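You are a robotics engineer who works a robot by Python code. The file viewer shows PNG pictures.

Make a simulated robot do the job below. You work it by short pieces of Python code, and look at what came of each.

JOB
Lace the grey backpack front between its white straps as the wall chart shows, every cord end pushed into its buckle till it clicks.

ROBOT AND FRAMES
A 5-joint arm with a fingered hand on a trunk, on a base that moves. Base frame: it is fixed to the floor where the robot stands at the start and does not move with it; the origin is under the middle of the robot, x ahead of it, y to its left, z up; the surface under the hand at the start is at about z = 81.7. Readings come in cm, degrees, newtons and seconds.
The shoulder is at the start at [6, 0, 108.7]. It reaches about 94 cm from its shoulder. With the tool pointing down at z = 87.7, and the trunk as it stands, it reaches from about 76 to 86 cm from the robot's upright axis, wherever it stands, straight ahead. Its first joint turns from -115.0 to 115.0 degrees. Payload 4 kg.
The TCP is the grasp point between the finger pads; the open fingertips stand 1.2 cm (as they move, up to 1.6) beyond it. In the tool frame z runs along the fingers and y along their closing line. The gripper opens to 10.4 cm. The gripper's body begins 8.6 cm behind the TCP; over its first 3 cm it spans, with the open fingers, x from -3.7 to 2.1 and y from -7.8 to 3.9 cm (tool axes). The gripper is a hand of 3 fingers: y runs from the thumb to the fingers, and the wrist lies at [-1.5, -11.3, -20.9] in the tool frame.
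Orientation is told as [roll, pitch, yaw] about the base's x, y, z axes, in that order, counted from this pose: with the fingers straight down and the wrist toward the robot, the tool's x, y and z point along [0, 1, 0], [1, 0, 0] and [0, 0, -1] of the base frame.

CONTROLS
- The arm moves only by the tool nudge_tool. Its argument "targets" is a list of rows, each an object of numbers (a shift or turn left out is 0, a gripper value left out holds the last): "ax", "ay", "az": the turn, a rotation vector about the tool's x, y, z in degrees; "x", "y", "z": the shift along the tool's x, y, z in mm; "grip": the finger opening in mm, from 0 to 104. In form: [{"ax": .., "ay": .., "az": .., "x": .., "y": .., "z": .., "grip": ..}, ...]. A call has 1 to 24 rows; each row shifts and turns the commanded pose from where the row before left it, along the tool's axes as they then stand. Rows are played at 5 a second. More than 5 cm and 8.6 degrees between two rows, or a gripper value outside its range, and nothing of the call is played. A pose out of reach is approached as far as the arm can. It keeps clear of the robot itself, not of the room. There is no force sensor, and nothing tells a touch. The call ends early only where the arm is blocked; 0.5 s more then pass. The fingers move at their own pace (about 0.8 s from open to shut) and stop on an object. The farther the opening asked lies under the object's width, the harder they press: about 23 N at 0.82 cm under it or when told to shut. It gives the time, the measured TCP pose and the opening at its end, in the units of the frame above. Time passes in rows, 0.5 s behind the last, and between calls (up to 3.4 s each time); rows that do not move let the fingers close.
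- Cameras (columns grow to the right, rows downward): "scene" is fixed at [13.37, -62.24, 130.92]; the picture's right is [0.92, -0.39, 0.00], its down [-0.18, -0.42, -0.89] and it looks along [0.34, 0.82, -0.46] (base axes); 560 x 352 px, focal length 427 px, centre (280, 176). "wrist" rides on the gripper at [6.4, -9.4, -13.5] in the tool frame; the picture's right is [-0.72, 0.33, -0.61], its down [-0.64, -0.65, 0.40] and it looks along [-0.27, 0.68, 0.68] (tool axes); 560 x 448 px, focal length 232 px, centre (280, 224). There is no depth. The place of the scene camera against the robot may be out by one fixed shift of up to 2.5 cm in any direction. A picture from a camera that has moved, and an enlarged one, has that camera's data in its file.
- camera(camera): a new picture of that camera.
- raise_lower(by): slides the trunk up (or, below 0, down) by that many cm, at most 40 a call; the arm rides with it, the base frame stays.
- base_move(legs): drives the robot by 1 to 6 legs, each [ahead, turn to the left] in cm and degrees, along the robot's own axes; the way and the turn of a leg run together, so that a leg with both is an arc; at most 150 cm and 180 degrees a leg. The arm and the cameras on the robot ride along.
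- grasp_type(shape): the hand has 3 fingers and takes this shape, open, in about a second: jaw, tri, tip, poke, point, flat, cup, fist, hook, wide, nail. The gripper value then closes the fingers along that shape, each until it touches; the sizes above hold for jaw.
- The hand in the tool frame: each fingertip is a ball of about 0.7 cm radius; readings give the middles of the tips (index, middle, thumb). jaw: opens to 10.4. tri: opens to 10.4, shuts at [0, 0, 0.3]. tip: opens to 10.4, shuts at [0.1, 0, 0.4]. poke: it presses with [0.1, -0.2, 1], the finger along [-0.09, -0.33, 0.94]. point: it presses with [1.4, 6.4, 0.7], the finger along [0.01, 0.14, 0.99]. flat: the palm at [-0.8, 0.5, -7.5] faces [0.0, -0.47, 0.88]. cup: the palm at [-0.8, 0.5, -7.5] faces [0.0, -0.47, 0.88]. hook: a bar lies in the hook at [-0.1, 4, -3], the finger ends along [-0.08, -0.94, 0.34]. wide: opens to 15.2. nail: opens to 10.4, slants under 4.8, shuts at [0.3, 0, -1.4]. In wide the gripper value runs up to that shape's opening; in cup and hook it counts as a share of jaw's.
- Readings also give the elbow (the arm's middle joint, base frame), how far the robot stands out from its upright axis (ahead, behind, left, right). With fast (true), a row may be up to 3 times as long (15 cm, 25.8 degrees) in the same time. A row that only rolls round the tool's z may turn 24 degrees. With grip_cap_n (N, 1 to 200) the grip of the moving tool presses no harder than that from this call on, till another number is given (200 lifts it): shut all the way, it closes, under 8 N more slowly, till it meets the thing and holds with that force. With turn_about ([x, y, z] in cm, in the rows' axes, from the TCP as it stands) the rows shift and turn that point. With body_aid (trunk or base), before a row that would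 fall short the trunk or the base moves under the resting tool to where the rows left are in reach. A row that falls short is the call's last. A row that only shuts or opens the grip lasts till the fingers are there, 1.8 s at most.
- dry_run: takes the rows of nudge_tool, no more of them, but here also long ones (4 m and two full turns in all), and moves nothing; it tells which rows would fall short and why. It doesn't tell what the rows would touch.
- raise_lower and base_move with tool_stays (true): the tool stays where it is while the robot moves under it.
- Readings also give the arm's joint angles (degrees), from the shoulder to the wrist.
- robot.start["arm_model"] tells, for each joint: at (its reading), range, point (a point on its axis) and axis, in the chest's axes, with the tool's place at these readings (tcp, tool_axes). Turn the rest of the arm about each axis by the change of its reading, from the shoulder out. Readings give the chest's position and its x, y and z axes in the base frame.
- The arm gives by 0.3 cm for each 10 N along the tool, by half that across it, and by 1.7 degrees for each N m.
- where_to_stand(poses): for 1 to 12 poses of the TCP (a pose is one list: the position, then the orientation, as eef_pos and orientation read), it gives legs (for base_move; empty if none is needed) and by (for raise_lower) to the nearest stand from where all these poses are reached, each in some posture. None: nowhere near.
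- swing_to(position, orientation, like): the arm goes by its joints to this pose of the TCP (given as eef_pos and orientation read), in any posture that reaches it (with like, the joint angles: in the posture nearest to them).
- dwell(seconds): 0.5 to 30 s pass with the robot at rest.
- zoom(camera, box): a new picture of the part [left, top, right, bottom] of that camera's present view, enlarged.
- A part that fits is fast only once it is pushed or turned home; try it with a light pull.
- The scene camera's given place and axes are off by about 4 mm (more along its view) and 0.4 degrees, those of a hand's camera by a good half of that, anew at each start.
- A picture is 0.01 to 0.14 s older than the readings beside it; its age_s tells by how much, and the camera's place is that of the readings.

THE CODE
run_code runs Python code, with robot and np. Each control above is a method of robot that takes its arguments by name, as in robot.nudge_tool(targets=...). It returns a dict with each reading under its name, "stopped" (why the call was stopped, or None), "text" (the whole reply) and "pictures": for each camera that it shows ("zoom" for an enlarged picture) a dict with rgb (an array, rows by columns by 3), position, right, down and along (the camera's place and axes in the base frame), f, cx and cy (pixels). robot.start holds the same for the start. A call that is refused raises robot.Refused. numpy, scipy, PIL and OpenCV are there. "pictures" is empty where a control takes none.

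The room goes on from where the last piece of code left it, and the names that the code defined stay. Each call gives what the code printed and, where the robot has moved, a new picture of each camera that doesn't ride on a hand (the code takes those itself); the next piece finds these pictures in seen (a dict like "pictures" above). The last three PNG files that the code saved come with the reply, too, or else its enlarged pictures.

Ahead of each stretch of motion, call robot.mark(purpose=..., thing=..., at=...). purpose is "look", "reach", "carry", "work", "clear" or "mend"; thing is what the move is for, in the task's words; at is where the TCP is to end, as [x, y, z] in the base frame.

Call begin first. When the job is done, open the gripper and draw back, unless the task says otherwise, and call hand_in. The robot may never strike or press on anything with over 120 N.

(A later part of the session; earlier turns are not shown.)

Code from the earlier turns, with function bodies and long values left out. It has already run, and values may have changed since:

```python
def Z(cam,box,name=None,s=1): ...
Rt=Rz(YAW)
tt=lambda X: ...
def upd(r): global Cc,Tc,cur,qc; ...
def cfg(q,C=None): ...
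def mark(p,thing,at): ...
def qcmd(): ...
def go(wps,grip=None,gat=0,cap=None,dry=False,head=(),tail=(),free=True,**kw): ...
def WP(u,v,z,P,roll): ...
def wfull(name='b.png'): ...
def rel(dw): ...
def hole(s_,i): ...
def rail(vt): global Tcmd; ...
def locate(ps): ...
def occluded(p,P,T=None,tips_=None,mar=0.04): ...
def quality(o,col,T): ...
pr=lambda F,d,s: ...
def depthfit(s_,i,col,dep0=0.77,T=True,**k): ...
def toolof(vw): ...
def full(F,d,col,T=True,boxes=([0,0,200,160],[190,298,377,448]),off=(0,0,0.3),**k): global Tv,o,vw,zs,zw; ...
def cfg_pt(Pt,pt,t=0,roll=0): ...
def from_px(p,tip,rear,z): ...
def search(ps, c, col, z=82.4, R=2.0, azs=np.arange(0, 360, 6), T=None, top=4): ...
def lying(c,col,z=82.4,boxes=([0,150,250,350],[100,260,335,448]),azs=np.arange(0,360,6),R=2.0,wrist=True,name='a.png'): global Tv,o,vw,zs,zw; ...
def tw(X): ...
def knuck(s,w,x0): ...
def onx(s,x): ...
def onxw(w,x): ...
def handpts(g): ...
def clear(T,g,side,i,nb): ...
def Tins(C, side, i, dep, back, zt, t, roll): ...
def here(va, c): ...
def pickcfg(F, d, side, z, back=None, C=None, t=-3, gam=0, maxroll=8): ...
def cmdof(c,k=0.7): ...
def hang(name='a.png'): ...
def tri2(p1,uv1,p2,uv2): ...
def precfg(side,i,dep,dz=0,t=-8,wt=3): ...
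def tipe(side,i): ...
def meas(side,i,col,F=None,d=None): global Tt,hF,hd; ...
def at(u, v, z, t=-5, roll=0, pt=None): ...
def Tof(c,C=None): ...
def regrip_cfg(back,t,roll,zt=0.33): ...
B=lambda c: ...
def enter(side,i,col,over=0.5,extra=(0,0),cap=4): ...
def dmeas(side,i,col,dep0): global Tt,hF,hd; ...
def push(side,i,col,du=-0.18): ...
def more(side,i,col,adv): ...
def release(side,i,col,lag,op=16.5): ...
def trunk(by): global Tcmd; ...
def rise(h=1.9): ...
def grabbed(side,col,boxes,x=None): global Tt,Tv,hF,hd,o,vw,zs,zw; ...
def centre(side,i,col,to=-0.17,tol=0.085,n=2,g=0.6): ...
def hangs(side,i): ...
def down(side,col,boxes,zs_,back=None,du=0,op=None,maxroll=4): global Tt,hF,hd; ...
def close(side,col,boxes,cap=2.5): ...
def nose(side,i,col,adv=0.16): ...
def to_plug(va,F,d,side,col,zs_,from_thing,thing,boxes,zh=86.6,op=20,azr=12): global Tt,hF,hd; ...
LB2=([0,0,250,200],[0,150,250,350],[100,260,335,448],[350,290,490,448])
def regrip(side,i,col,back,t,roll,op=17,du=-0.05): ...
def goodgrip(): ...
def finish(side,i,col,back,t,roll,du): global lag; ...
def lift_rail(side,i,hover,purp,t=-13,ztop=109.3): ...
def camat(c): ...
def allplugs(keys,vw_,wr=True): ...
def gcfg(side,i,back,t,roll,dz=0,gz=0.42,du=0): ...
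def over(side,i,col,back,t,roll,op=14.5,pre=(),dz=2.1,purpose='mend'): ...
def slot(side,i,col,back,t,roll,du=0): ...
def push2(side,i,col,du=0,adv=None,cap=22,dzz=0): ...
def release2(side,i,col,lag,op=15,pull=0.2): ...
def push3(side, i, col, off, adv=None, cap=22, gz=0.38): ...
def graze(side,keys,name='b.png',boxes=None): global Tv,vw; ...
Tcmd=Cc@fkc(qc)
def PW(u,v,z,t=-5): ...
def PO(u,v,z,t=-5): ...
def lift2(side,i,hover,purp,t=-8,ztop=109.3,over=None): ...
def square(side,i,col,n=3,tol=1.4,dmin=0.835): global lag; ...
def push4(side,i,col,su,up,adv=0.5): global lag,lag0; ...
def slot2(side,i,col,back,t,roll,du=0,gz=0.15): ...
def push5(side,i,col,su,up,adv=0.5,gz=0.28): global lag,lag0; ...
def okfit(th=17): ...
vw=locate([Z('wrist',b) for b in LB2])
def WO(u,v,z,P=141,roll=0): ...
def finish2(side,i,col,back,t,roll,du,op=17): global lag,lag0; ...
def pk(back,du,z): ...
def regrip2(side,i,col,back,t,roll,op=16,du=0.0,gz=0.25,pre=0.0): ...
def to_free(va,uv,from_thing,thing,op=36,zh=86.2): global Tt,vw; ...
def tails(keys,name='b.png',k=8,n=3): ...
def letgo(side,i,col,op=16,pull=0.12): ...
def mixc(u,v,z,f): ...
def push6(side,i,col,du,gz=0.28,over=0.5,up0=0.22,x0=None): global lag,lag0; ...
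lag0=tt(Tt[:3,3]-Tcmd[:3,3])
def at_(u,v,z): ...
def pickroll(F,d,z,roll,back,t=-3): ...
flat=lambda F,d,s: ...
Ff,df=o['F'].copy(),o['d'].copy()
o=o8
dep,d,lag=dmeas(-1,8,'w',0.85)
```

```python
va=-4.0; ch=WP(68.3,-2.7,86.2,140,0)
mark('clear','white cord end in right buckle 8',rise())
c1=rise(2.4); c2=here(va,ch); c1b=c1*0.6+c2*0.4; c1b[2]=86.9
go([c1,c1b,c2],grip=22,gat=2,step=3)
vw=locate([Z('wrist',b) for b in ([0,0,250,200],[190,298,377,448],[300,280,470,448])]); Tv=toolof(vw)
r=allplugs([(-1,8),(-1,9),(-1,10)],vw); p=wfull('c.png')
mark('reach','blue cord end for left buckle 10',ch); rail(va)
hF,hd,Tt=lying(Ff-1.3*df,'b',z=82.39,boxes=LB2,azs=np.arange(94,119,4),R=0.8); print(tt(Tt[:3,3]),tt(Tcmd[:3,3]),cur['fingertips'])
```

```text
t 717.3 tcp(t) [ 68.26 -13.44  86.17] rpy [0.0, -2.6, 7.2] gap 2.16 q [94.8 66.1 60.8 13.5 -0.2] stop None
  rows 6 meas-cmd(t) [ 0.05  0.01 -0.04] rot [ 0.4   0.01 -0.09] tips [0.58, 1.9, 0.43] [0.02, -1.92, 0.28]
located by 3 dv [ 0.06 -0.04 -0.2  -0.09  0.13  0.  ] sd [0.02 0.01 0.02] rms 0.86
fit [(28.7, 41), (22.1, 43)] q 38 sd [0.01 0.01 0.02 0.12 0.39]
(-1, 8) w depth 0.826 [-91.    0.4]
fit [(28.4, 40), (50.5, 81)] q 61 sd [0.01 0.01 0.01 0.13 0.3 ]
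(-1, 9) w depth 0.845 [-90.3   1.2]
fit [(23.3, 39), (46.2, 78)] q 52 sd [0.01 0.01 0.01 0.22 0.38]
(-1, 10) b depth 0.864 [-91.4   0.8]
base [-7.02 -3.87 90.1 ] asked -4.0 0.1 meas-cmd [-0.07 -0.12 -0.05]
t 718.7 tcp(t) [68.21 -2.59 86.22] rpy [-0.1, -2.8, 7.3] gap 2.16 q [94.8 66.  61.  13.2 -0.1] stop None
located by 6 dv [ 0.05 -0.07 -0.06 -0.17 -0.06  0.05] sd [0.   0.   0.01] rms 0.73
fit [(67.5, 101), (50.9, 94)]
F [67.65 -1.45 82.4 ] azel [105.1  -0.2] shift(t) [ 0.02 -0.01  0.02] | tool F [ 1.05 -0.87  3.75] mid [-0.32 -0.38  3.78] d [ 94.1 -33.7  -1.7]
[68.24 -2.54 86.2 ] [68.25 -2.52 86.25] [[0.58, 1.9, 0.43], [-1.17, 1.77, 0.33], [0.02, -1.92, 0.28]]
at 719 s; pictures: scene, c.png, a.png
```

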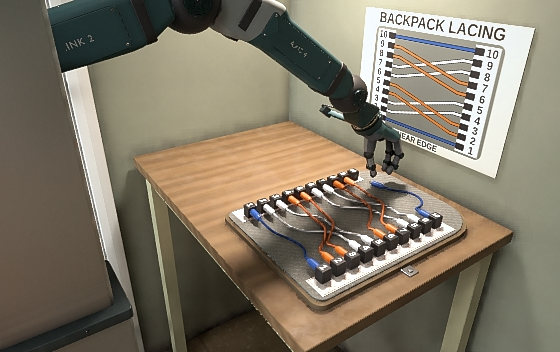

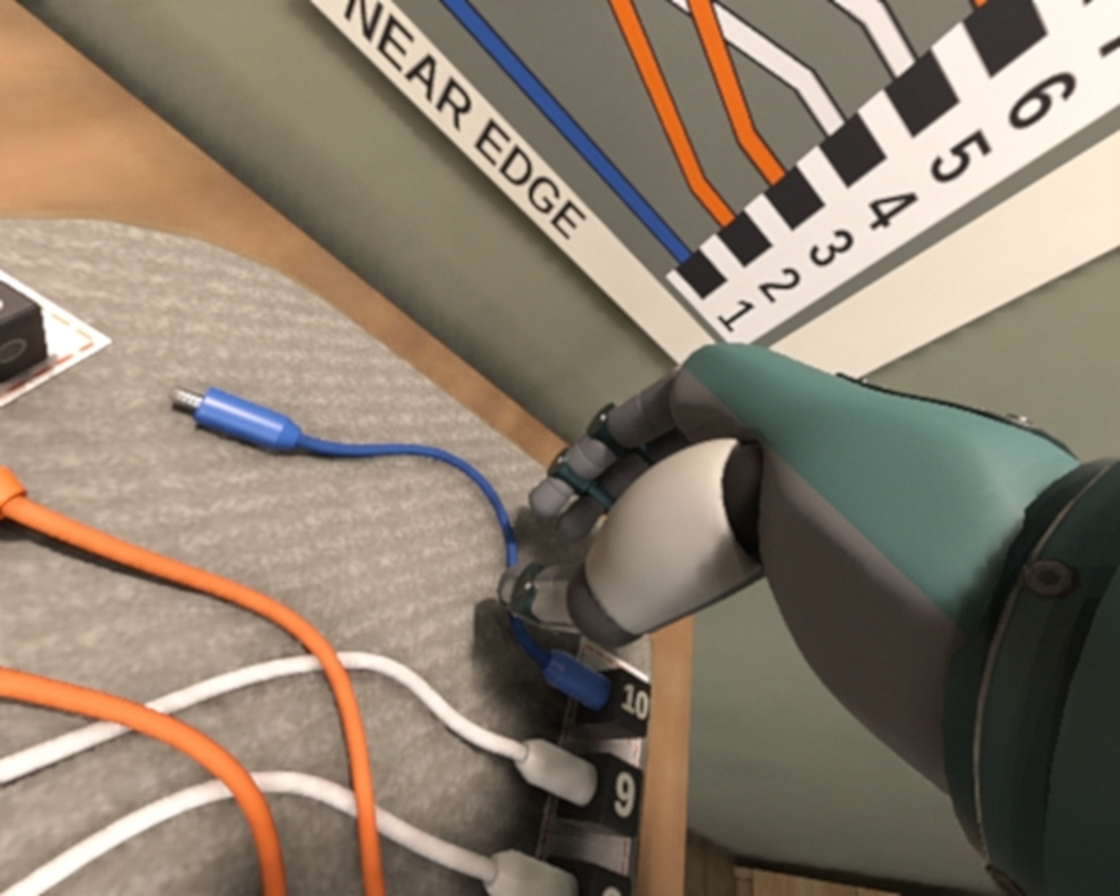

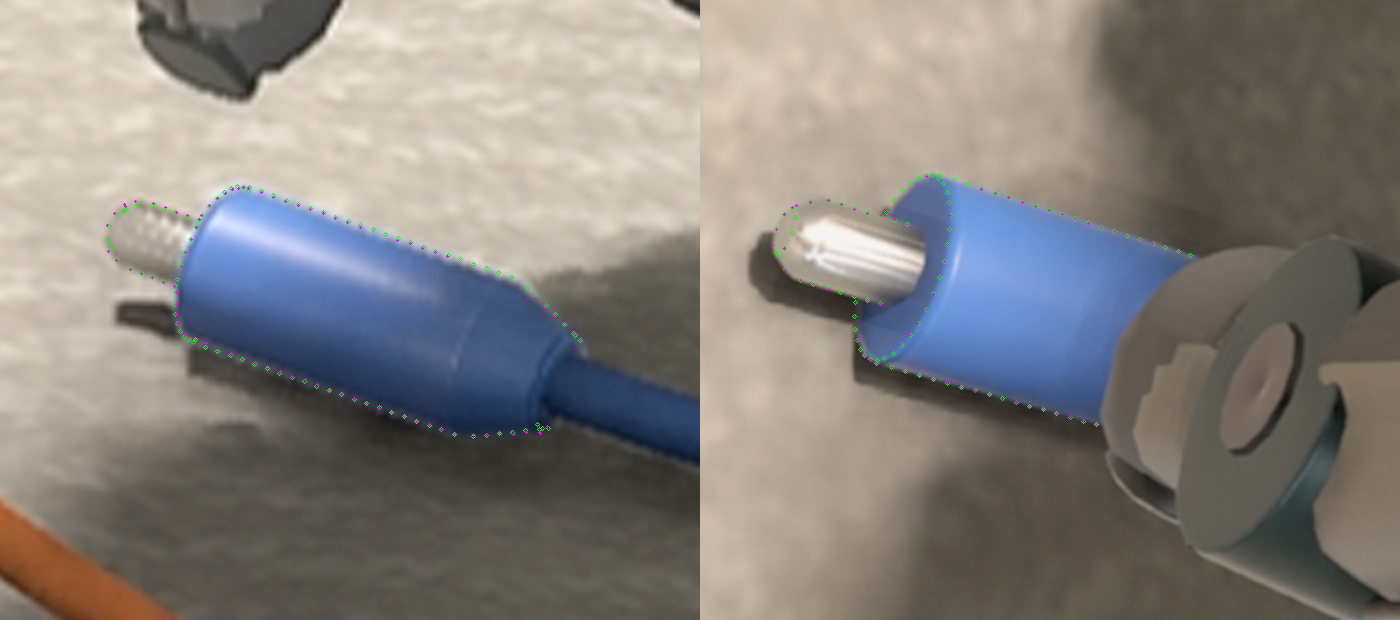

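```python
off=np.array([0,0.08,0.03])
go([WO(68.25,-2.72,84.6,140),WO(68.25,-2.72,83.15,140)],step=1.6,free=False)
go([WO(66.45,-2.65,83.12,140)],step=0.6,free=False)
hF,hd,Tt=lying(Rt@[67.0,-2.6,82.39],'b',z=82.39,boxes=LB2,azs=np.arange(80,112,4),R=1.0); print(tt(Tt[:3,3]),tt(Tcmd[:3,3]),cur['fingertips'])
```

```text
t 719.8 tcp(t) [68.27 -2.92 83.03] rpy [-0.2, -2.8, 7.2] gap 2.17 q [95.  69.8 58.9 11.5 -0.3] stop None
  rows 4 meas-cmd(t) [ 0.04 -0.12 -0.09] rot [ 0.18 -0.15 -0.2 ] tips [0.58, 1.9, 0.43] [0.02, -1.92, 0.28]
t 721.0 tcp(t) [66.36 -2.94 83.03] rpy [-0.2, -2.8, 7.2] gap 2.28 q [95.1 66.4 66.1  7.7 -0.4] stop None
  rows 5 meas-cmd(t) [-0.08 -0.21 -0.06] rot [ 0.2  -0.19 -0.23] tips [0.58, 1.9, 0.43] [0.02, -1.92, 0.28]
located by 7 dv [ 0.12 -0.01  0.05 -0.08 -0.01 -0.05] sd [0.   0.01 0.01] rms 0.65
fit [(31.6, 61), (64.1, 119)]
F [66.7  -1.33 82.38] azel [97.2 -0.6] shift(t) [0. 0. 0.] | tool F [1.58 0.15 0.7 ] mid [0.17 0.45 0.71] d [ 97.8 -20.7  -0.5]
[66.39 -2.89 83.08] [66.43 -2.73 83.09] [[0.58, 1.9, 0.43], [-1.07, 1.93, 0.4], [0.02, -1.92, 0.28]]
at 721 s; pictures: scene, a.png
```

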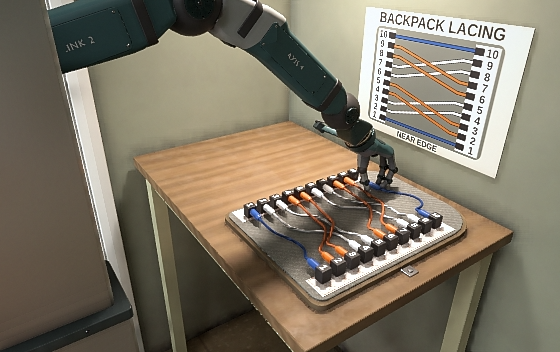

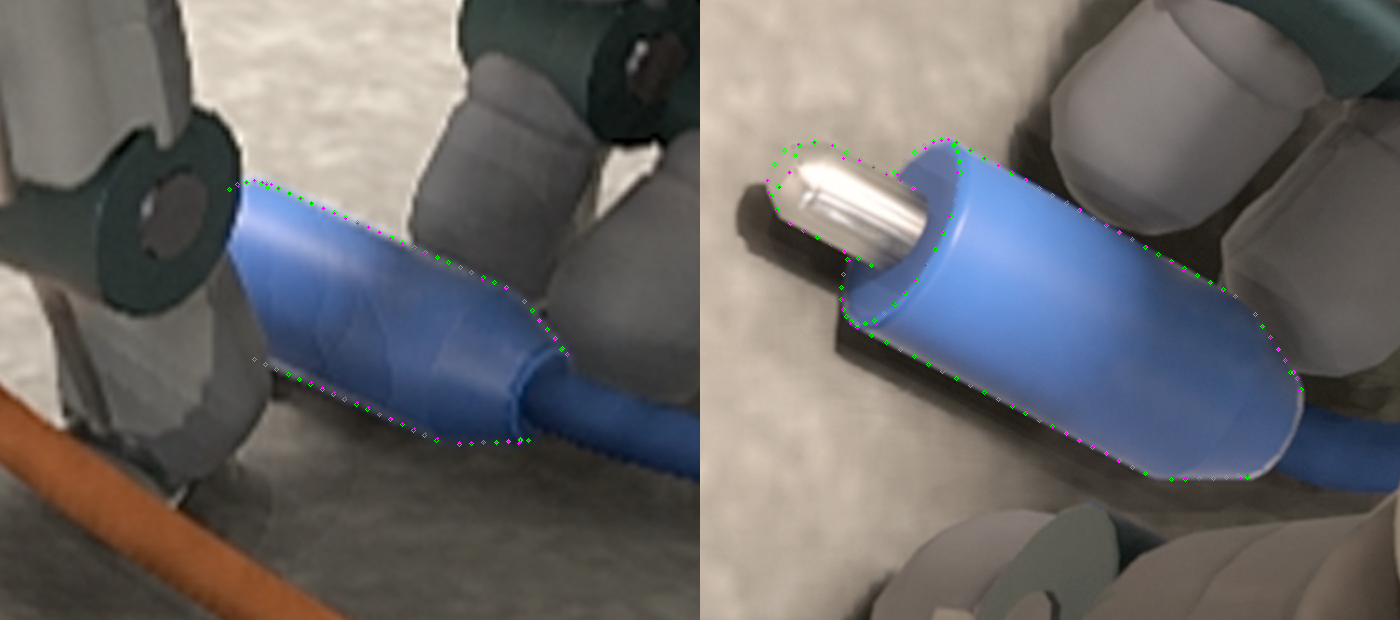

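```python
go([rel(Rt@[-0.1,0.32,-0.13])],step=0.6,ease=False,free=False,tail=[dict(grip=0)],cap=2.5)
grabbed(1,'b',LB2,1.28); goodgrip()
```

```text
t 722.4 tcp(t) [66.15 -2.45 82.93] rpy [-0.1, -2.8, 7.3] gap 0.93 q [94.8 66.3 66.4  7.4 -0.1] stop None
  rows 2 meas-cmd(t) [-0.18 -0.04 -0.03] rot [ 0.2  -0.1  -0.09] tips [0.64, 0.99, 0.44] [0.11, -1.27, 0.34]
located by 8 dv [-0.02 -0.15 -0.15 -0.1  -0.06  0.09] sd [0.   0.01 0.01] rms 0.87
fit [(24.0, 43), (47.5, 89)] q 52 sd [0.02 0.01 0.02 0.26 0.32]
fit [(24.0, 43), (48.2, 89)] q 52 sd [0.02 0.01 0.02 0.28 0.33]
fit [(13.5, 46), (15.9, 66)] q 13 sd [0.03 0.02 0.02 0.64 0.67]
F [66.09 -1.02 82.36] azel [93.5 -1. ] shift(t) [0. 0. 0.] | tool F [ 1.43 -0.34  0.64] mid [-0.   -0.14  0.63] d [ 99.  -14.1   0.8]
[66.28 -2.48 83.03] [66.33 -2.41 82.96] [[0.64, 0.99, 0.44], [-1.13, 1.22, 0.41], [0.11, -1.27, 0.34]]
grip ok False
at 722 s; pictures: scene, a.png
```

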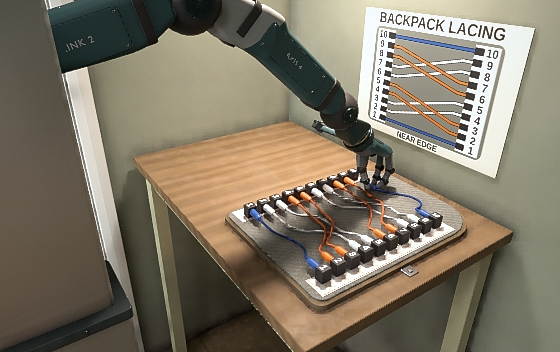

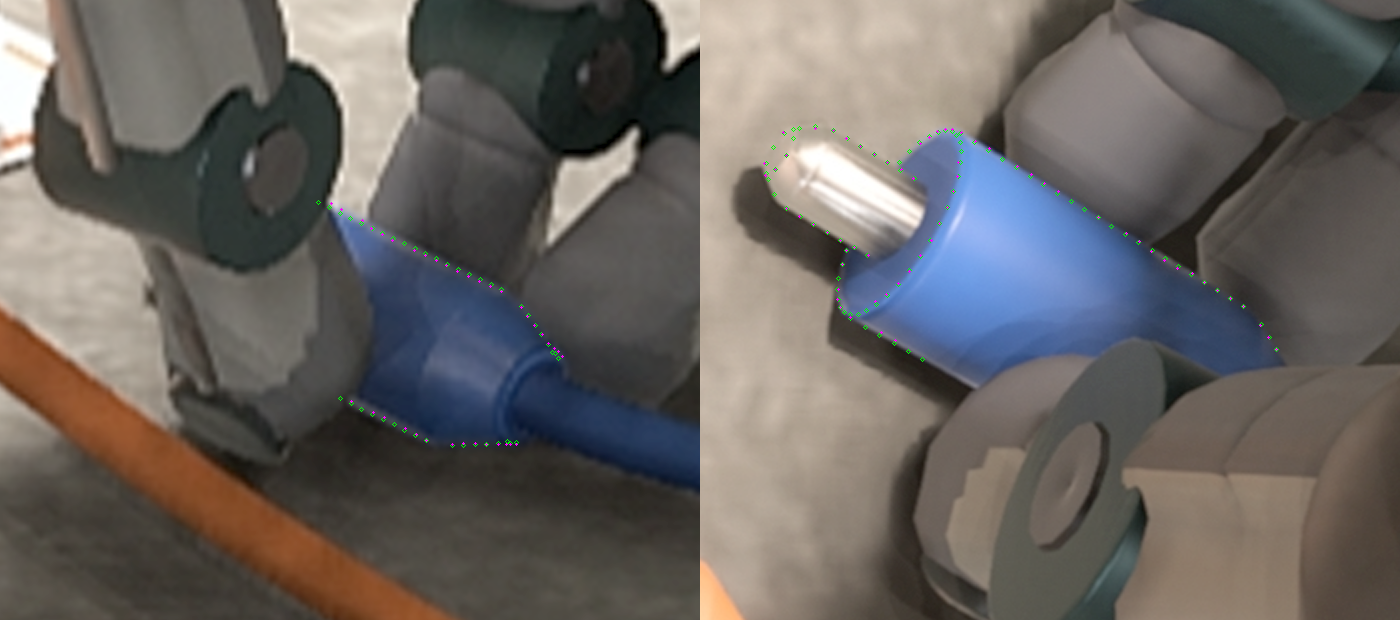

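```python
H,dH=hole(1,10); mark('carry','blue cord end to left buckle 10',H-2.8*dH+[0,0,0.7])
c6=precfg(1,10,-0.55,0,-2); print(precfg.m,tt(c6[:3]),c6[3:]); c6[4]=min(c6[4],3.0); c6[:3]+=Rt@[0.05,0,0.05]
c0=cfg(qcmd()); cm=c0*0.6+c6*0.4; cm[2]=c6[2]+0.1
go([cm,c6],step=0.7,free=False); meas(1,10,'b')
```

```text
2.5111080107388917 [65.71 -0.72 83.88] [140.89   4.42]
t 723.8 tcp(t) [65.73 -1.01 83.81] rpy [1.5, -2.0, 6.3] gap 0.96 q [93.7 64.5 68.3  8.2  2.4] stop None
  rows 5 meas-cmd(t) [-0.03 -0.28 -0.12] rot [ 0.07 -0.38 -0.34] tips [0.64, 0.99, 0.44] [0.11, -1.27, 0.34]
located by 8 dv [ 0.04  0.03  0.03 -0.11 -0.05 -0.  ] sd [0.01 0.01 0.02] rms 0.63
fit [(16.9, 44), (44.8, 89)] q 42 sd [0.02 0.02 0.02 0.38 0.48]
F [65.61  0.55 83.25] azel [93.2  1. ] shift(t) [-0.  0. -0.] | tool F [ 1.44 -0.33  0.7 ] mid [ 0.   -0.11  0.69] d [ 98.8 -15.2   0.4]
pin tip: du 0.01 dz -0.06 depth -0.77  angle 3.4
  true-cmd [ 0.02 -0.2  -0.01] [[0.64, 0.99, 0.44], [-1.13, 1.22, 0.41], [0.11, -1.27, 0.34]]
at 724 s; pictures: scene, a.png
```

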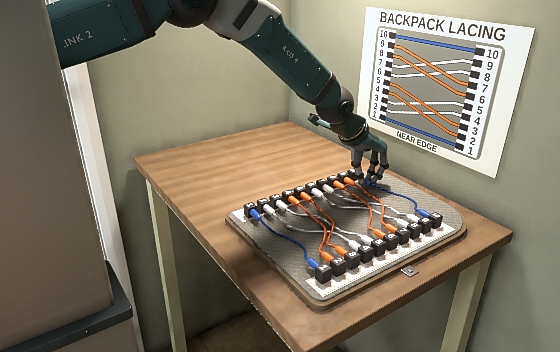

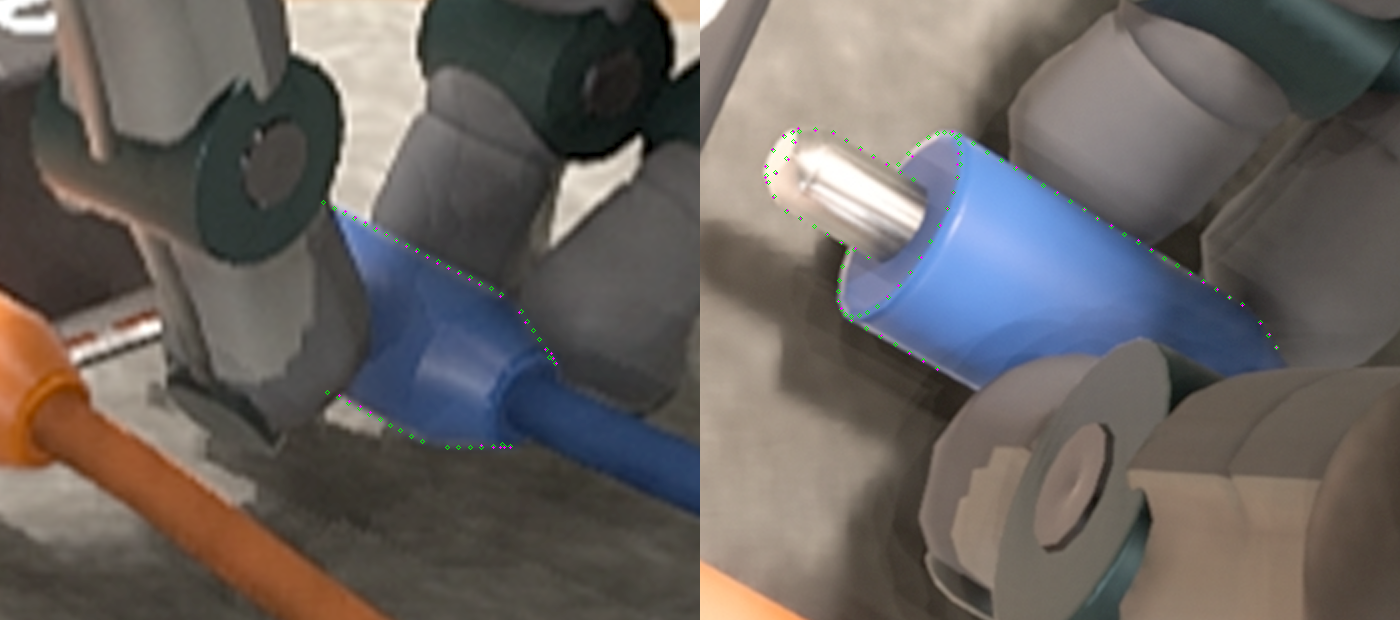

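```python
mark('work','blue cord end into left buckle 10',H-1.5*dH+[0,0,0.5])
c=rel(Rt@[-0.05,0.45,0.03]); c[4]+=1.2
go([c],step=0.25,ease=False,free=False); meas(1,10,'b')
```

```text
t 724.7 tcp(t) [65.6  -0.6  84.01] rpy [2.5, -1.9, 5.4] gap 0.79 q [93.4 64.2 68.8  8.   3.9] stop None
  rows 2 meas-cmd(t) [-0.11 -0.33  0.05] rot [ 0.13 -0.14 -0.1 ] tips [0.64, 0.99, 0.44] [0.05, -1.4, 0.23]
located by 8 dv [ 0.13 -0.03  0.05 -0.05  0.08 -0.02] sd [0.01 0.01 0.02] rms 0.75
fit [(20.8, 46), (41.4, 80)] q 43 sd [0.02 0.02 0.02 0.3  0.38]
F [65.52  1.04 83.3 ] azel [91.3  0.3] shift(t) [-0.  0. -0.] | tool F [ 1.44 -0.36  0.73] mid [ 0.   -0.16  0.68] d [ 99.  -13.4   3.2]
pin tip: du -0.05 dz -0.02 depth -0.28  angle 1.3
  true-cmd [-0.02 -0.18  0.02] [[0.64, 0.99, 0.44], [-1.13, 1.22, 0.41], [0.05, -1.4, 0.23]]
at 725 s; pictures: scene, a.png
```

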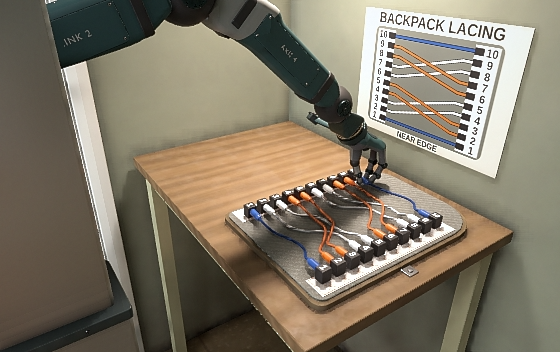

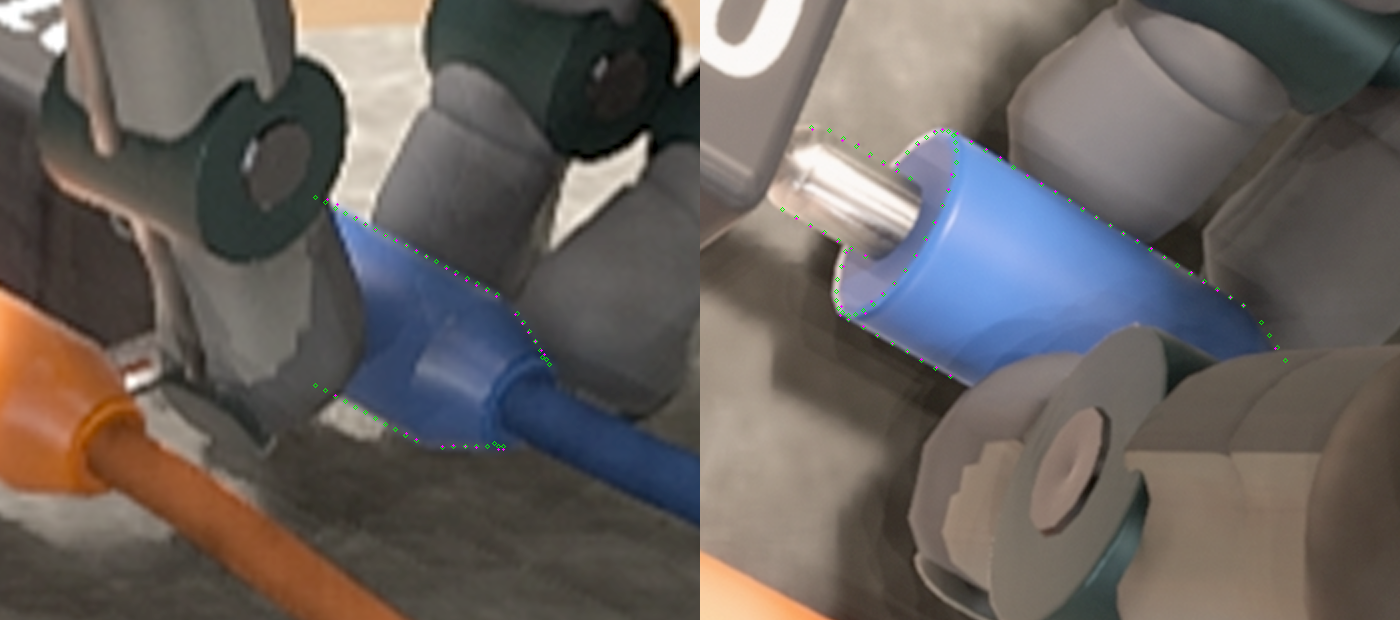

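```python
go([rel(Rt@[0.06,0.2,0.0])],step=0.25,ease=False,free=False); meas(1,10,'b')
du,dep,dz=tipe(1,10)
if abs(du-0.01)<0.06 and -0.08<dz<0.06:
    go([rel(Rt@[-(du-0.01)*0.4,0.36-dep,0.02 if dz<-0.04 else 0])],step=0.22,ease=False,free=False,cap=3.5); meas(1,10,'b',H+(0.15-.88)*dH,o['d'])
```

```text
t 725.1 tcp(t) [65.7  -0.36 83.93] rpy [2.6, -1.8, 5.5] gap 0.79 q [93.3 64.2 68.7  8.1  4. ] stop None
  rows 1 meas-cmd(t) [-0.06 -0.29 -0.03] rot [ 0.22 -0.04 -0.04] tips [0.64, 0.99, 0.44] [0.05, -1.4, 0.23]
located by 8 dv [ 0.03  0.08 -0.03 -0.06 -0.01 -0.05] sd [0.01 0.01 0.02] rms 0.67
fit [(18.5, 47), (38.6, 76)] q 39 sd [0.02 0.02 0.02 0.27 0.35]
F [65.59  1.23 83.27] azel [90.8 -0.4] shift(t) [0. 0. 0.] | tool F [ 1.42 -0.32  0.77] mid [-0.02 -0.14  0.7 ] d [ 99.1 -12.5   4.7]
pin tip: du 0.03 dz -0.07 depth -0.08  angle 0.9
  true-cmd [-0.04 -0.17  0.02] [[0.64, 0.99, 0.44], [-1.13, 1.22, 0.41], [0.05, -1.4, 0.23]]
t 726.2 tcp(t) [65.76  0.   83.86] rpy [2.6, -1.9, 5.7] gap 0.69 q [92.9 64.4 68.6  8.1  4. ] stop None
  rows 3 meas-cmd(t) [-0.01 -0.37 -0.12] rot [ 0.12 -0.05  0.1 ] tips [0.49, 0.93, 0.43] [-0.12, -1.28, 0.39]
located by 8 dv [ 0.08 -0.07 -0.07 -0.05 -0.01 -0.03] sd [0.01 0.01 0.02] rms 0.70
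fit [(21.5, 43), (31.9, 69)] q 37 sd [0.02 0.02 0.02 0.29 0.35]
F [65.63  1.44 83.22] azel [90.7  1.5] shift(t) [ 0.01 -0.    0.01] | tool F [ 1.28 -0.31  0.76] mid [-0.16 -0.14  0.74] d [ 99.3 -11.6   1.2]
pin tip: du 0.06 dz -0.08 depth 0.12  angle 1.7
  true-cmd [ 0.01 -0.26 -0.05] [[0.49, 0.93, 0.43], [-1.08, 1.07, 0.34], [-0.12, -1.28, 0.39]]
at 726 s; pictures: scene, a.png
```

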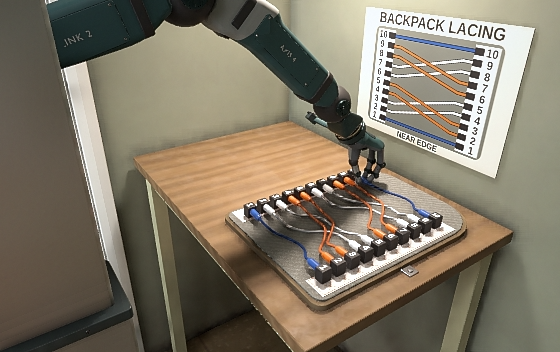

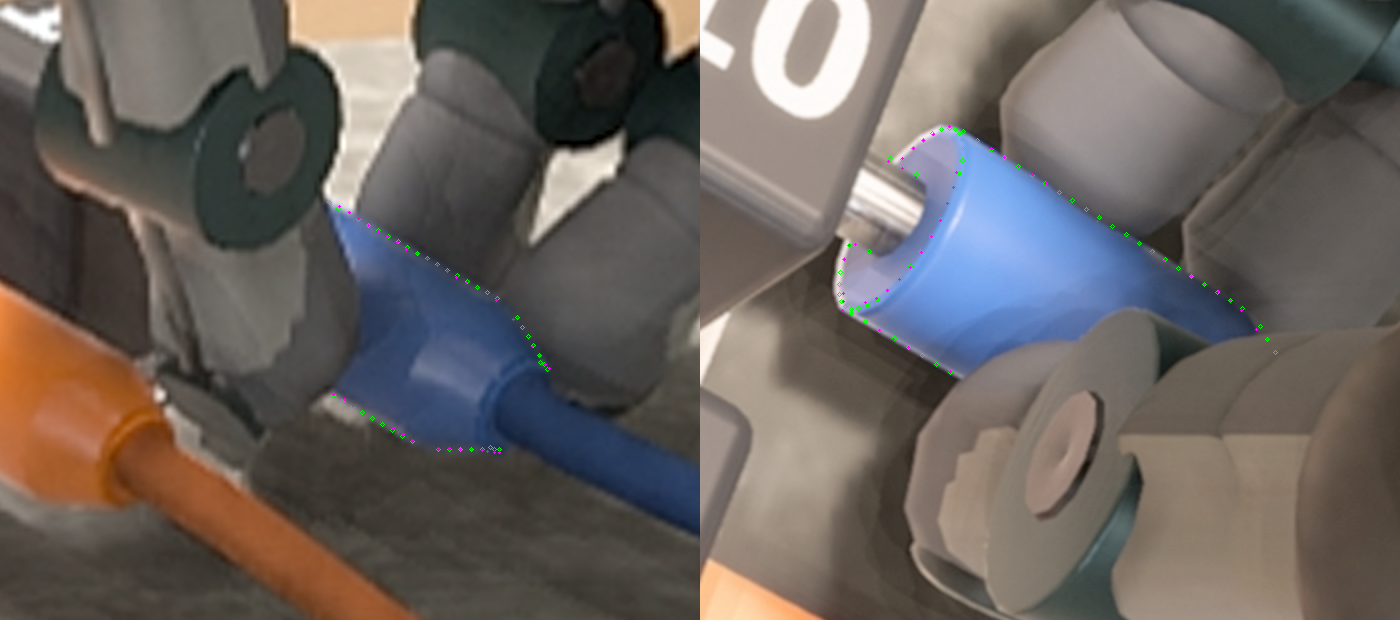

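```python
regrip2(1,10,'b',1.8,-1,-1,pre=0.12,du=-0.05)
```

```text
t 727.5 tcp(t) [65.73  0.35 83.89] rpy [2.6, -2.0, 5.8] gap 1.44 q [92.8 64.3 68.5  8.2  4.2] stop None
  rows 3 meas-cmd(t) [-0.04 -0.14 -0.12] rot [ 0.02 -0.07  0.11] tips [0.64, 1.55, 0.38] [0.04, -1.7, 0.24]
t 728.5 tcp(t) [65.49 -0.52 83.43] rpy [-0.5, -0.8, 9.4] gap 1.4 q [93.2 64.9 67.6  9.8 -0.8] stop None
  rows 3 meas-cmd(t) [-0.09 -0.16 -0.05] rot [0.18 0.11 0.22] tips [0.64, 1.55, 0.38] [-0.05, -1.55, 0.22]
located by 9 dv [ 0.06  0.03 -0.06 -0.08  0.08 -0.04] sd [0.01 0.   0.01] rms 0.72
fit [(20.2, 40), (38.9, 84)] q 40 sd [0.02 0.01 0.02 0.31 0.31]
F [65.62  1.49 83.22] azel [90.8  3.5] shift(t) [ 0. -0.  0.] | tool F [1.91 0.06 0.32] mid [0.46 0.13 0.42] d [99.6 -5.4 -7. ]
pin tip: du 0.05 dz -0.05 depth 0.16  angle 3.6
  true-cmd [-0.1  -0.06  0.08] [[0.64, 1.55, 0.38], [-1.13, 1.57, 0.38], [-0.05, -1.55, 0.22]]
at 728 s; pictures: scene, a.png
```

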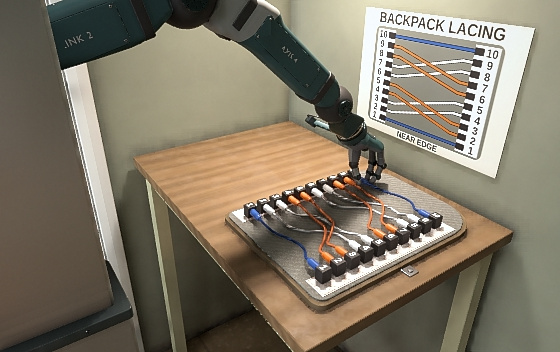

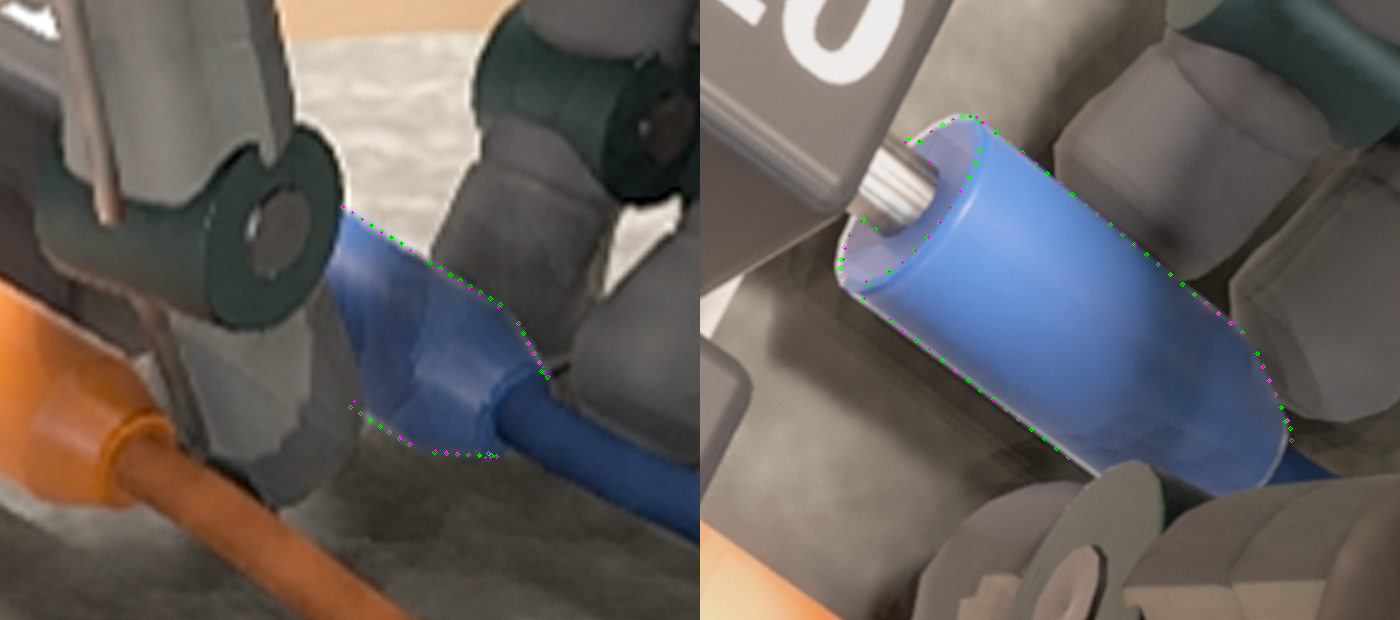

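```python
push6(1,10,'b',-0.03,up0=0.06,over=0.45,x0=1.85)
```

```text
t 729.5 tcp(t) [65.68 -0.5  83.28] rpy [-0.5, -0.8, 9.3] gap 0.2 q [93.2 65.4 67.   9.8 -0.8] stop None
  rows 2 meas-cmd(t) [-0.04 -0.2  -0.06] rot [0.18 0.11 0.37] tips [0.61, 0.97, 0.53] [0.04, -1.09, 0.3]
t 731.1 tcp(t) [65.96 -0.42 83.45] rpy [-0.7, -1.1, 10.0] gap 0.12 q [92.9 65.1 67.2  9.5 -1.2] stop None
  rows 5 meas-cmd(t) [ 0.31 -1.27 -0.14] rot [-0.11 -0.1   0.58] tips [1.54, 0.78, 0.52] [-0.14, -0.99, 0.28]
located by 8 dv [-0.03  0.   -0.08 -0.1  -0.04  0.03] sd [0.01 0.01 0.02] rms 0.67
fit [(16.5, 32), (33.6, 68)] q 35 sd [0.02 0.02 0.02 0.42 0.4 ]
F [65.67  1.69 83.27] azel [97.6  1.9] shift(t) [0. 0. 0.] | tool F [ 2.   -0.23  0.13] mid [0.57 0.01 0.2 ] d [ 98.5 -16.5  -4.8]
pin tip: du -0.00 dz -0.03 depth 0.36  angle 7.8
  true-cmd [ 0.18 -1.16 -0.16] [[1.54, 0.78, 0.52], [-0.99, 0.89, 0.37], [-0.14, -0.99, 0.28]]
lag [ 0.28 -1.1  -0.24]
at 731 s; pictures: scene, a.png
```

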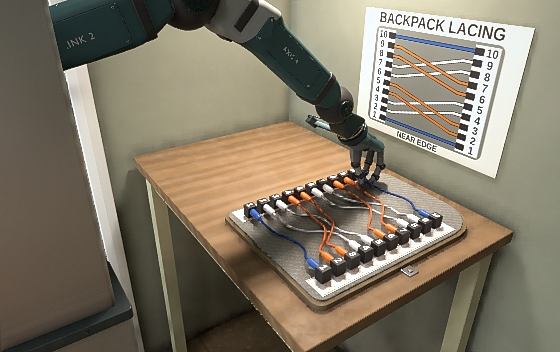

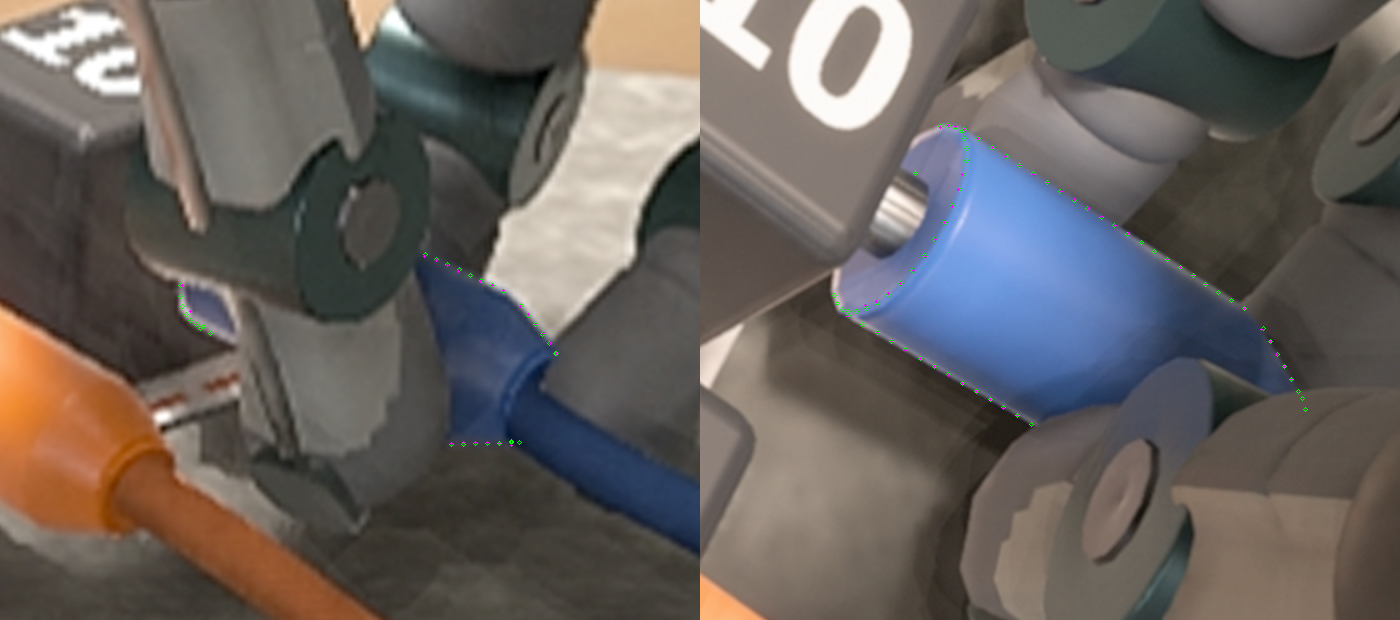

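```python
go([rel(Rt@[-0.05,-0.95,-0.05])],step=0.5,ease=False,free=False,tail=[dict(grip=15)])
dep,d,lag=dmeas(1,10,'b',0.38); print('lag',lag-lag0)
```

```text
t 732.8 tcp(t) [65.44 -0.29 83.48] rpy [-0.7, -1.0, 10.0] gap 1.68 q [93.  64.6 68.2  9.2 -1.2] stop None
  rows 3 meas-cmd(t) [-0.16 -0.16 -0.06] rot [-0.02 -0.22 -0.08] tips [0.61, 1.48, 0.34] [0.06, -1.51, 0.28]
located by 9 dv [ 0.04 -0.1  -0.08 -0.07 -0.01  0.02] sd [0.01 0.   0.01] rms 0.71
fit [(17.6, 43), (43.7, 79)] q 43 sd [0.02 0.01 0.01 0.34 0.34]
F [65.57  1.65 83.34] azel [90.5 -1. ] shift(t) [ 0.01 -0.    0.01] | tool F [1.84 0.1  0.26] mid [0.39 0.16 0.26] d [99.9 -4.3  0.4]
pin tip: du 0.01 dz -0.01 depth 0.33  angle 1.1
  true-cmd [-0.19 -0.06  0.08] [[0.61, 1.48, 0.34], [-1.12, 1.45, 0.37], [0.06, -1.51, 0.28]]
lag [-0.09  0.    0.  ]
at 733 s; pictures: scene, a.png
```

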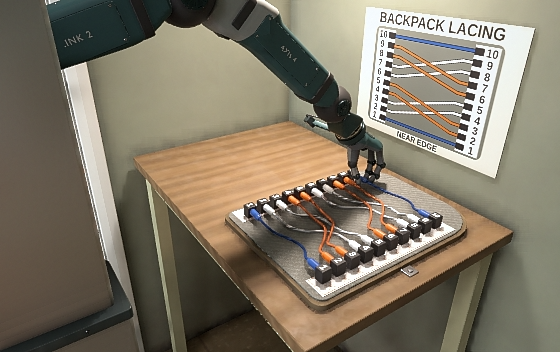

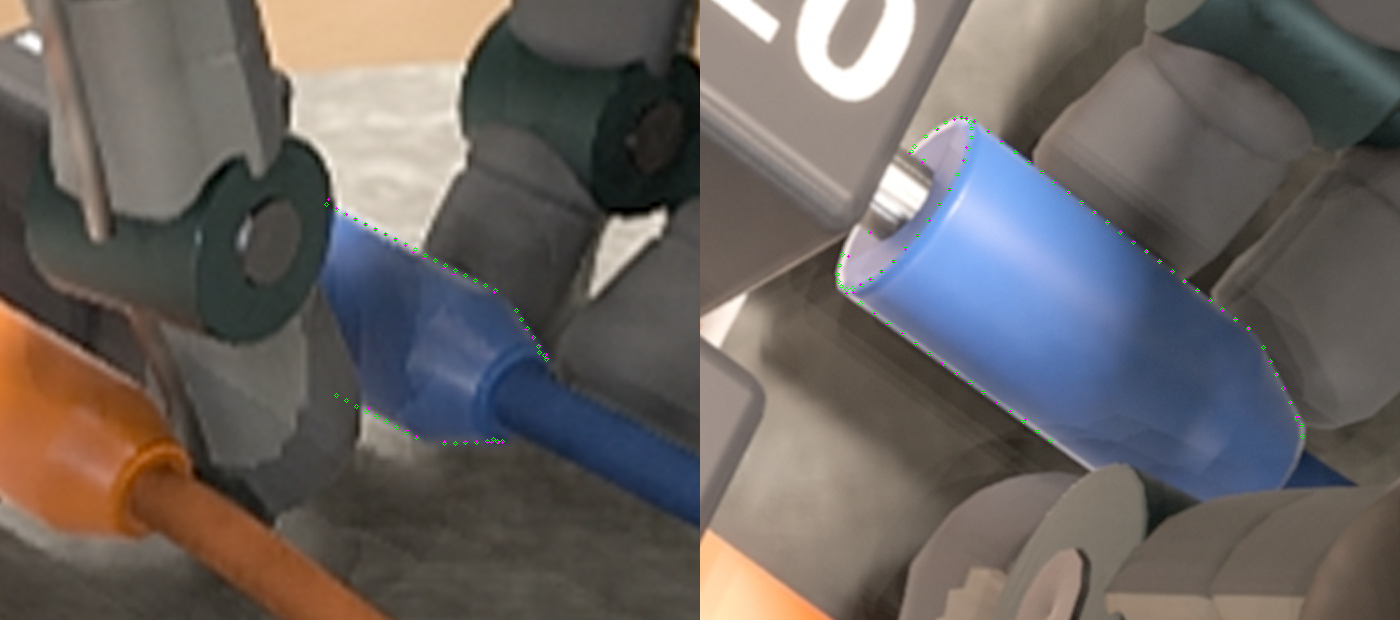

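```python
lag0=np.array([-0.08,-0.06,0.03])
go([rel(Rt@[-0.08,0.12,0.02])],step=0.4,ease=False,free=False,cap=22,tail=[dict(grip=0)])
go([rel(Rt@[-0.1,0.42,0.03])],step=0.22,ease=False,free=False,cap=22)
dep,d,lag=dmeas(1,10,'b',0.5); print('lag',lag-lag0)
```

```text
t 734.1 tcp(t) [65.34  0.03 83.52] rpy [-0.7, -1.0, 10.0] gap 0.91 q [92.9 64.7 68.1  9.1 -1.1] stop None
  rows 2 meas-cmd(t) [-0.18  0.01 -0.04] rot [-0.02 -0.12 -0.06] tips [0.59, 1.16, 0.4] [0.03, -1.01, 0.13]
t 734.9 tcp(t) [65.24 -0.06 83.62] rpy [-0.6, -1.0, 10.0] gap 0.89 q [92.8 64.4 68.5  8.9 -1. ] stop None
  rows 2 meas-cmd(t) [-0.18 -0.49  0.03] rot [-0.02 -0.04  0.27] tips [0.55, 1.26, 0.4] [-0.16, -0.92, 0.25]
located by 9 dv [ 0.01  0.02 -0.08 -0.14  0.01 -0.06] sd [0.01 0.01 0.01] rms 0.72
fit [(17.9, 32), (40.0, 69)] q 43 sd [0.02 0.01 0.01 0.31 0.33]
F [65.56  1.64 83.37] azel [89.2 -4.3] shift(t) [0. 0. 0.] | tool F [1.62 0.16 0.22] mid [0.17 0.19 0.13] d [99.8 -2.1  6.4]
pin tip: du 0.01 dz -0.02 depth 0.32  angle 4.3
  true-cmd [-0.08 -0.4   0.02] [[0.55, 1.26, 0.4], [-1.04, 1.1, 0.32], [-0.16, -0.92, 0.25]]
lag [-0.   -0.34 -0.01]
at 735 s; pictures: scene, a.png
```

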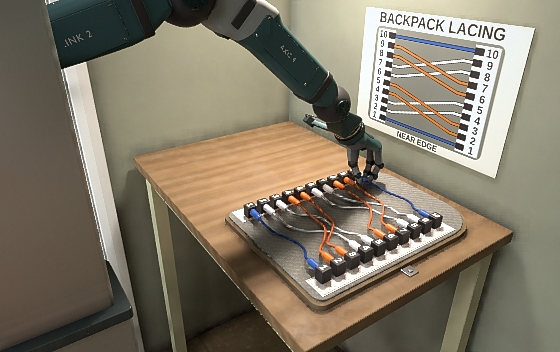

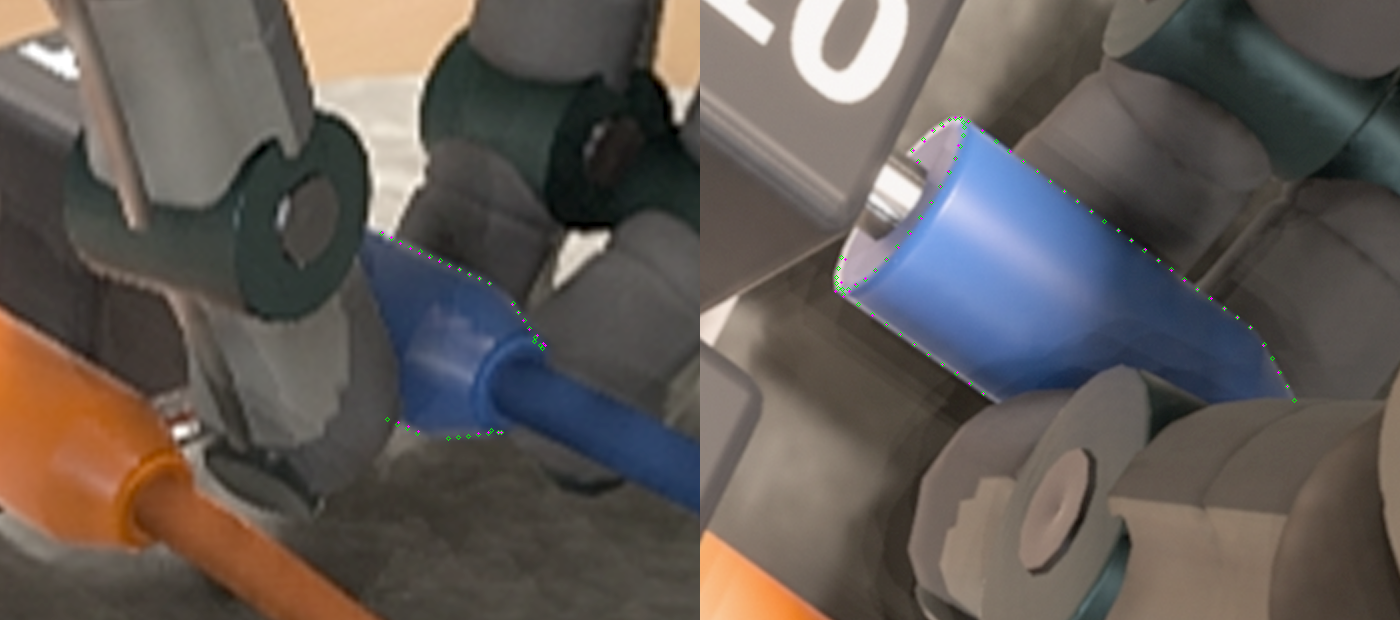

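```python
go([rel(Rt@[0.02,-0.02,-0.2]),rel(Rt@[0.03,0.3,-0.23])],step=0.2,ease=False,free=False)
dep,d,lag=dmeas(1,10,'b',0.6); print('lag',lag-lag0)
```

```text
t 735.9 tcp(t) [65.45  0.17 83.34] rpy [-0.6, -1.1, 10.3] gap 0.84 q [92.6 64.8 68.2  8.8 -1.1] stop None
  rows 3 meas-cmd(t) [ 0.   -0.56 -0.02] rot [-0.12 -0.06  0.22] tips [0.38, 1.23, 0.3] [-0.25, -0.86, 0.19]
located by 9 dv [ 0.1  -0.09  0.03 -0.12  0.13  0.02] sd [0.01 0.01 0.01] rms 0.80
fit [(14.5, 32), (33.4, 60)] q 34 sd [0.02 0.02 0.02 0.43 0.41]
F [65.59  1.72 83.31] azel [91.6 -0.4] shift(t) [ 0. -0. -0.] | tool F [1.49 0.12 0.06] mid [0.04 0.2  0.07] d [99.8 -5.5 -0.6]
pin tip: du 0.01 dz -0.02 depth 0.40  angle 1.6
  true-cmd [-0.03 -0.49  0.02] [[0.38, 1.23, 0.3], [-1.08, 1.23, 0.28], [-0.25, -0.86, 0.19]]
lag [ 0.05 -0.43 -0.01]
at 736 s; pictures: scene, a.png
```

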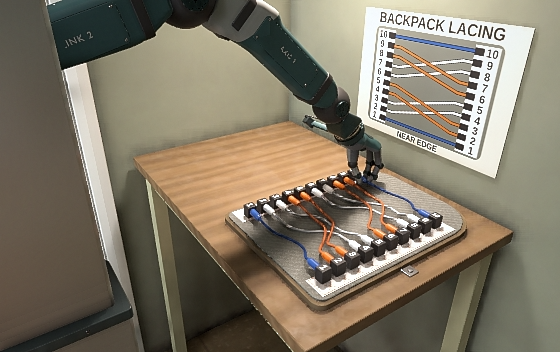

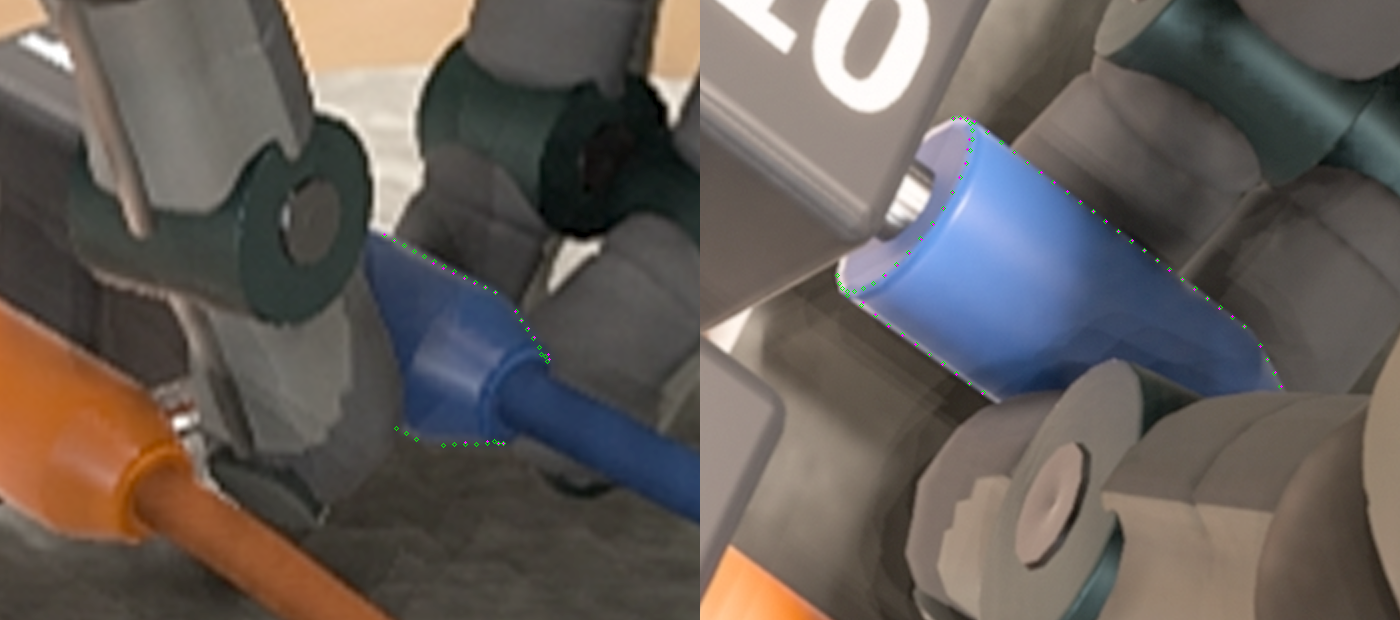

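```python
go([rel(Rt@[-0.07,0.32,0.0])],step=0.2,ease=False,free=False)
dep,d,lag=dmeas(1,10,'b',0.65); print('lag',lag-lag0)
```

```text
t 736.6 tcp(t) [65.5   0.5  83.36] rpy [-0.6, -1.1, 10.4] gap 0.87 q [92.4 64.8 68.3  8.7 -1. ] stop None
  rows 2 meas-cmd(t) [ 0.11 -0.53  0.  ] rot [-0.12 -0.1   0.4 ] tips [0.28, 1.24, 0.27] [-0.25, -0.86, 0.19]
located by 9 dv [ 0.14 -0.02 -0.03 -0.05  0.03  0.03] sd [0.01 0.01 0.01] rms 0.72
fit [(16.8, 31), (18.1, 33)] q 25 sd [0.02 0.02 0.02 0.6  0.62]
F [65.57  2.03 83.31] azel [90.9 -1.3] shift(t) [-0.    0.   -0.01] | tool F [1.51 0.14 0.07] mid [0.07 0.2  0.05] d [99.9 -4.2  1.3]
pin tip: du 0.00 dz -0.04 depth 0.71  angle 1.6
  true-cmd [ 0.   -0.52  0.03] [[0.28, 1.24, 0.27], [-1.08, 1.23, 0.28], [-0.25, -0.86, 0.19]]
lag [ 0.08 -0.46  0.  ]
at 737 s; pictures: scene, a.png
```

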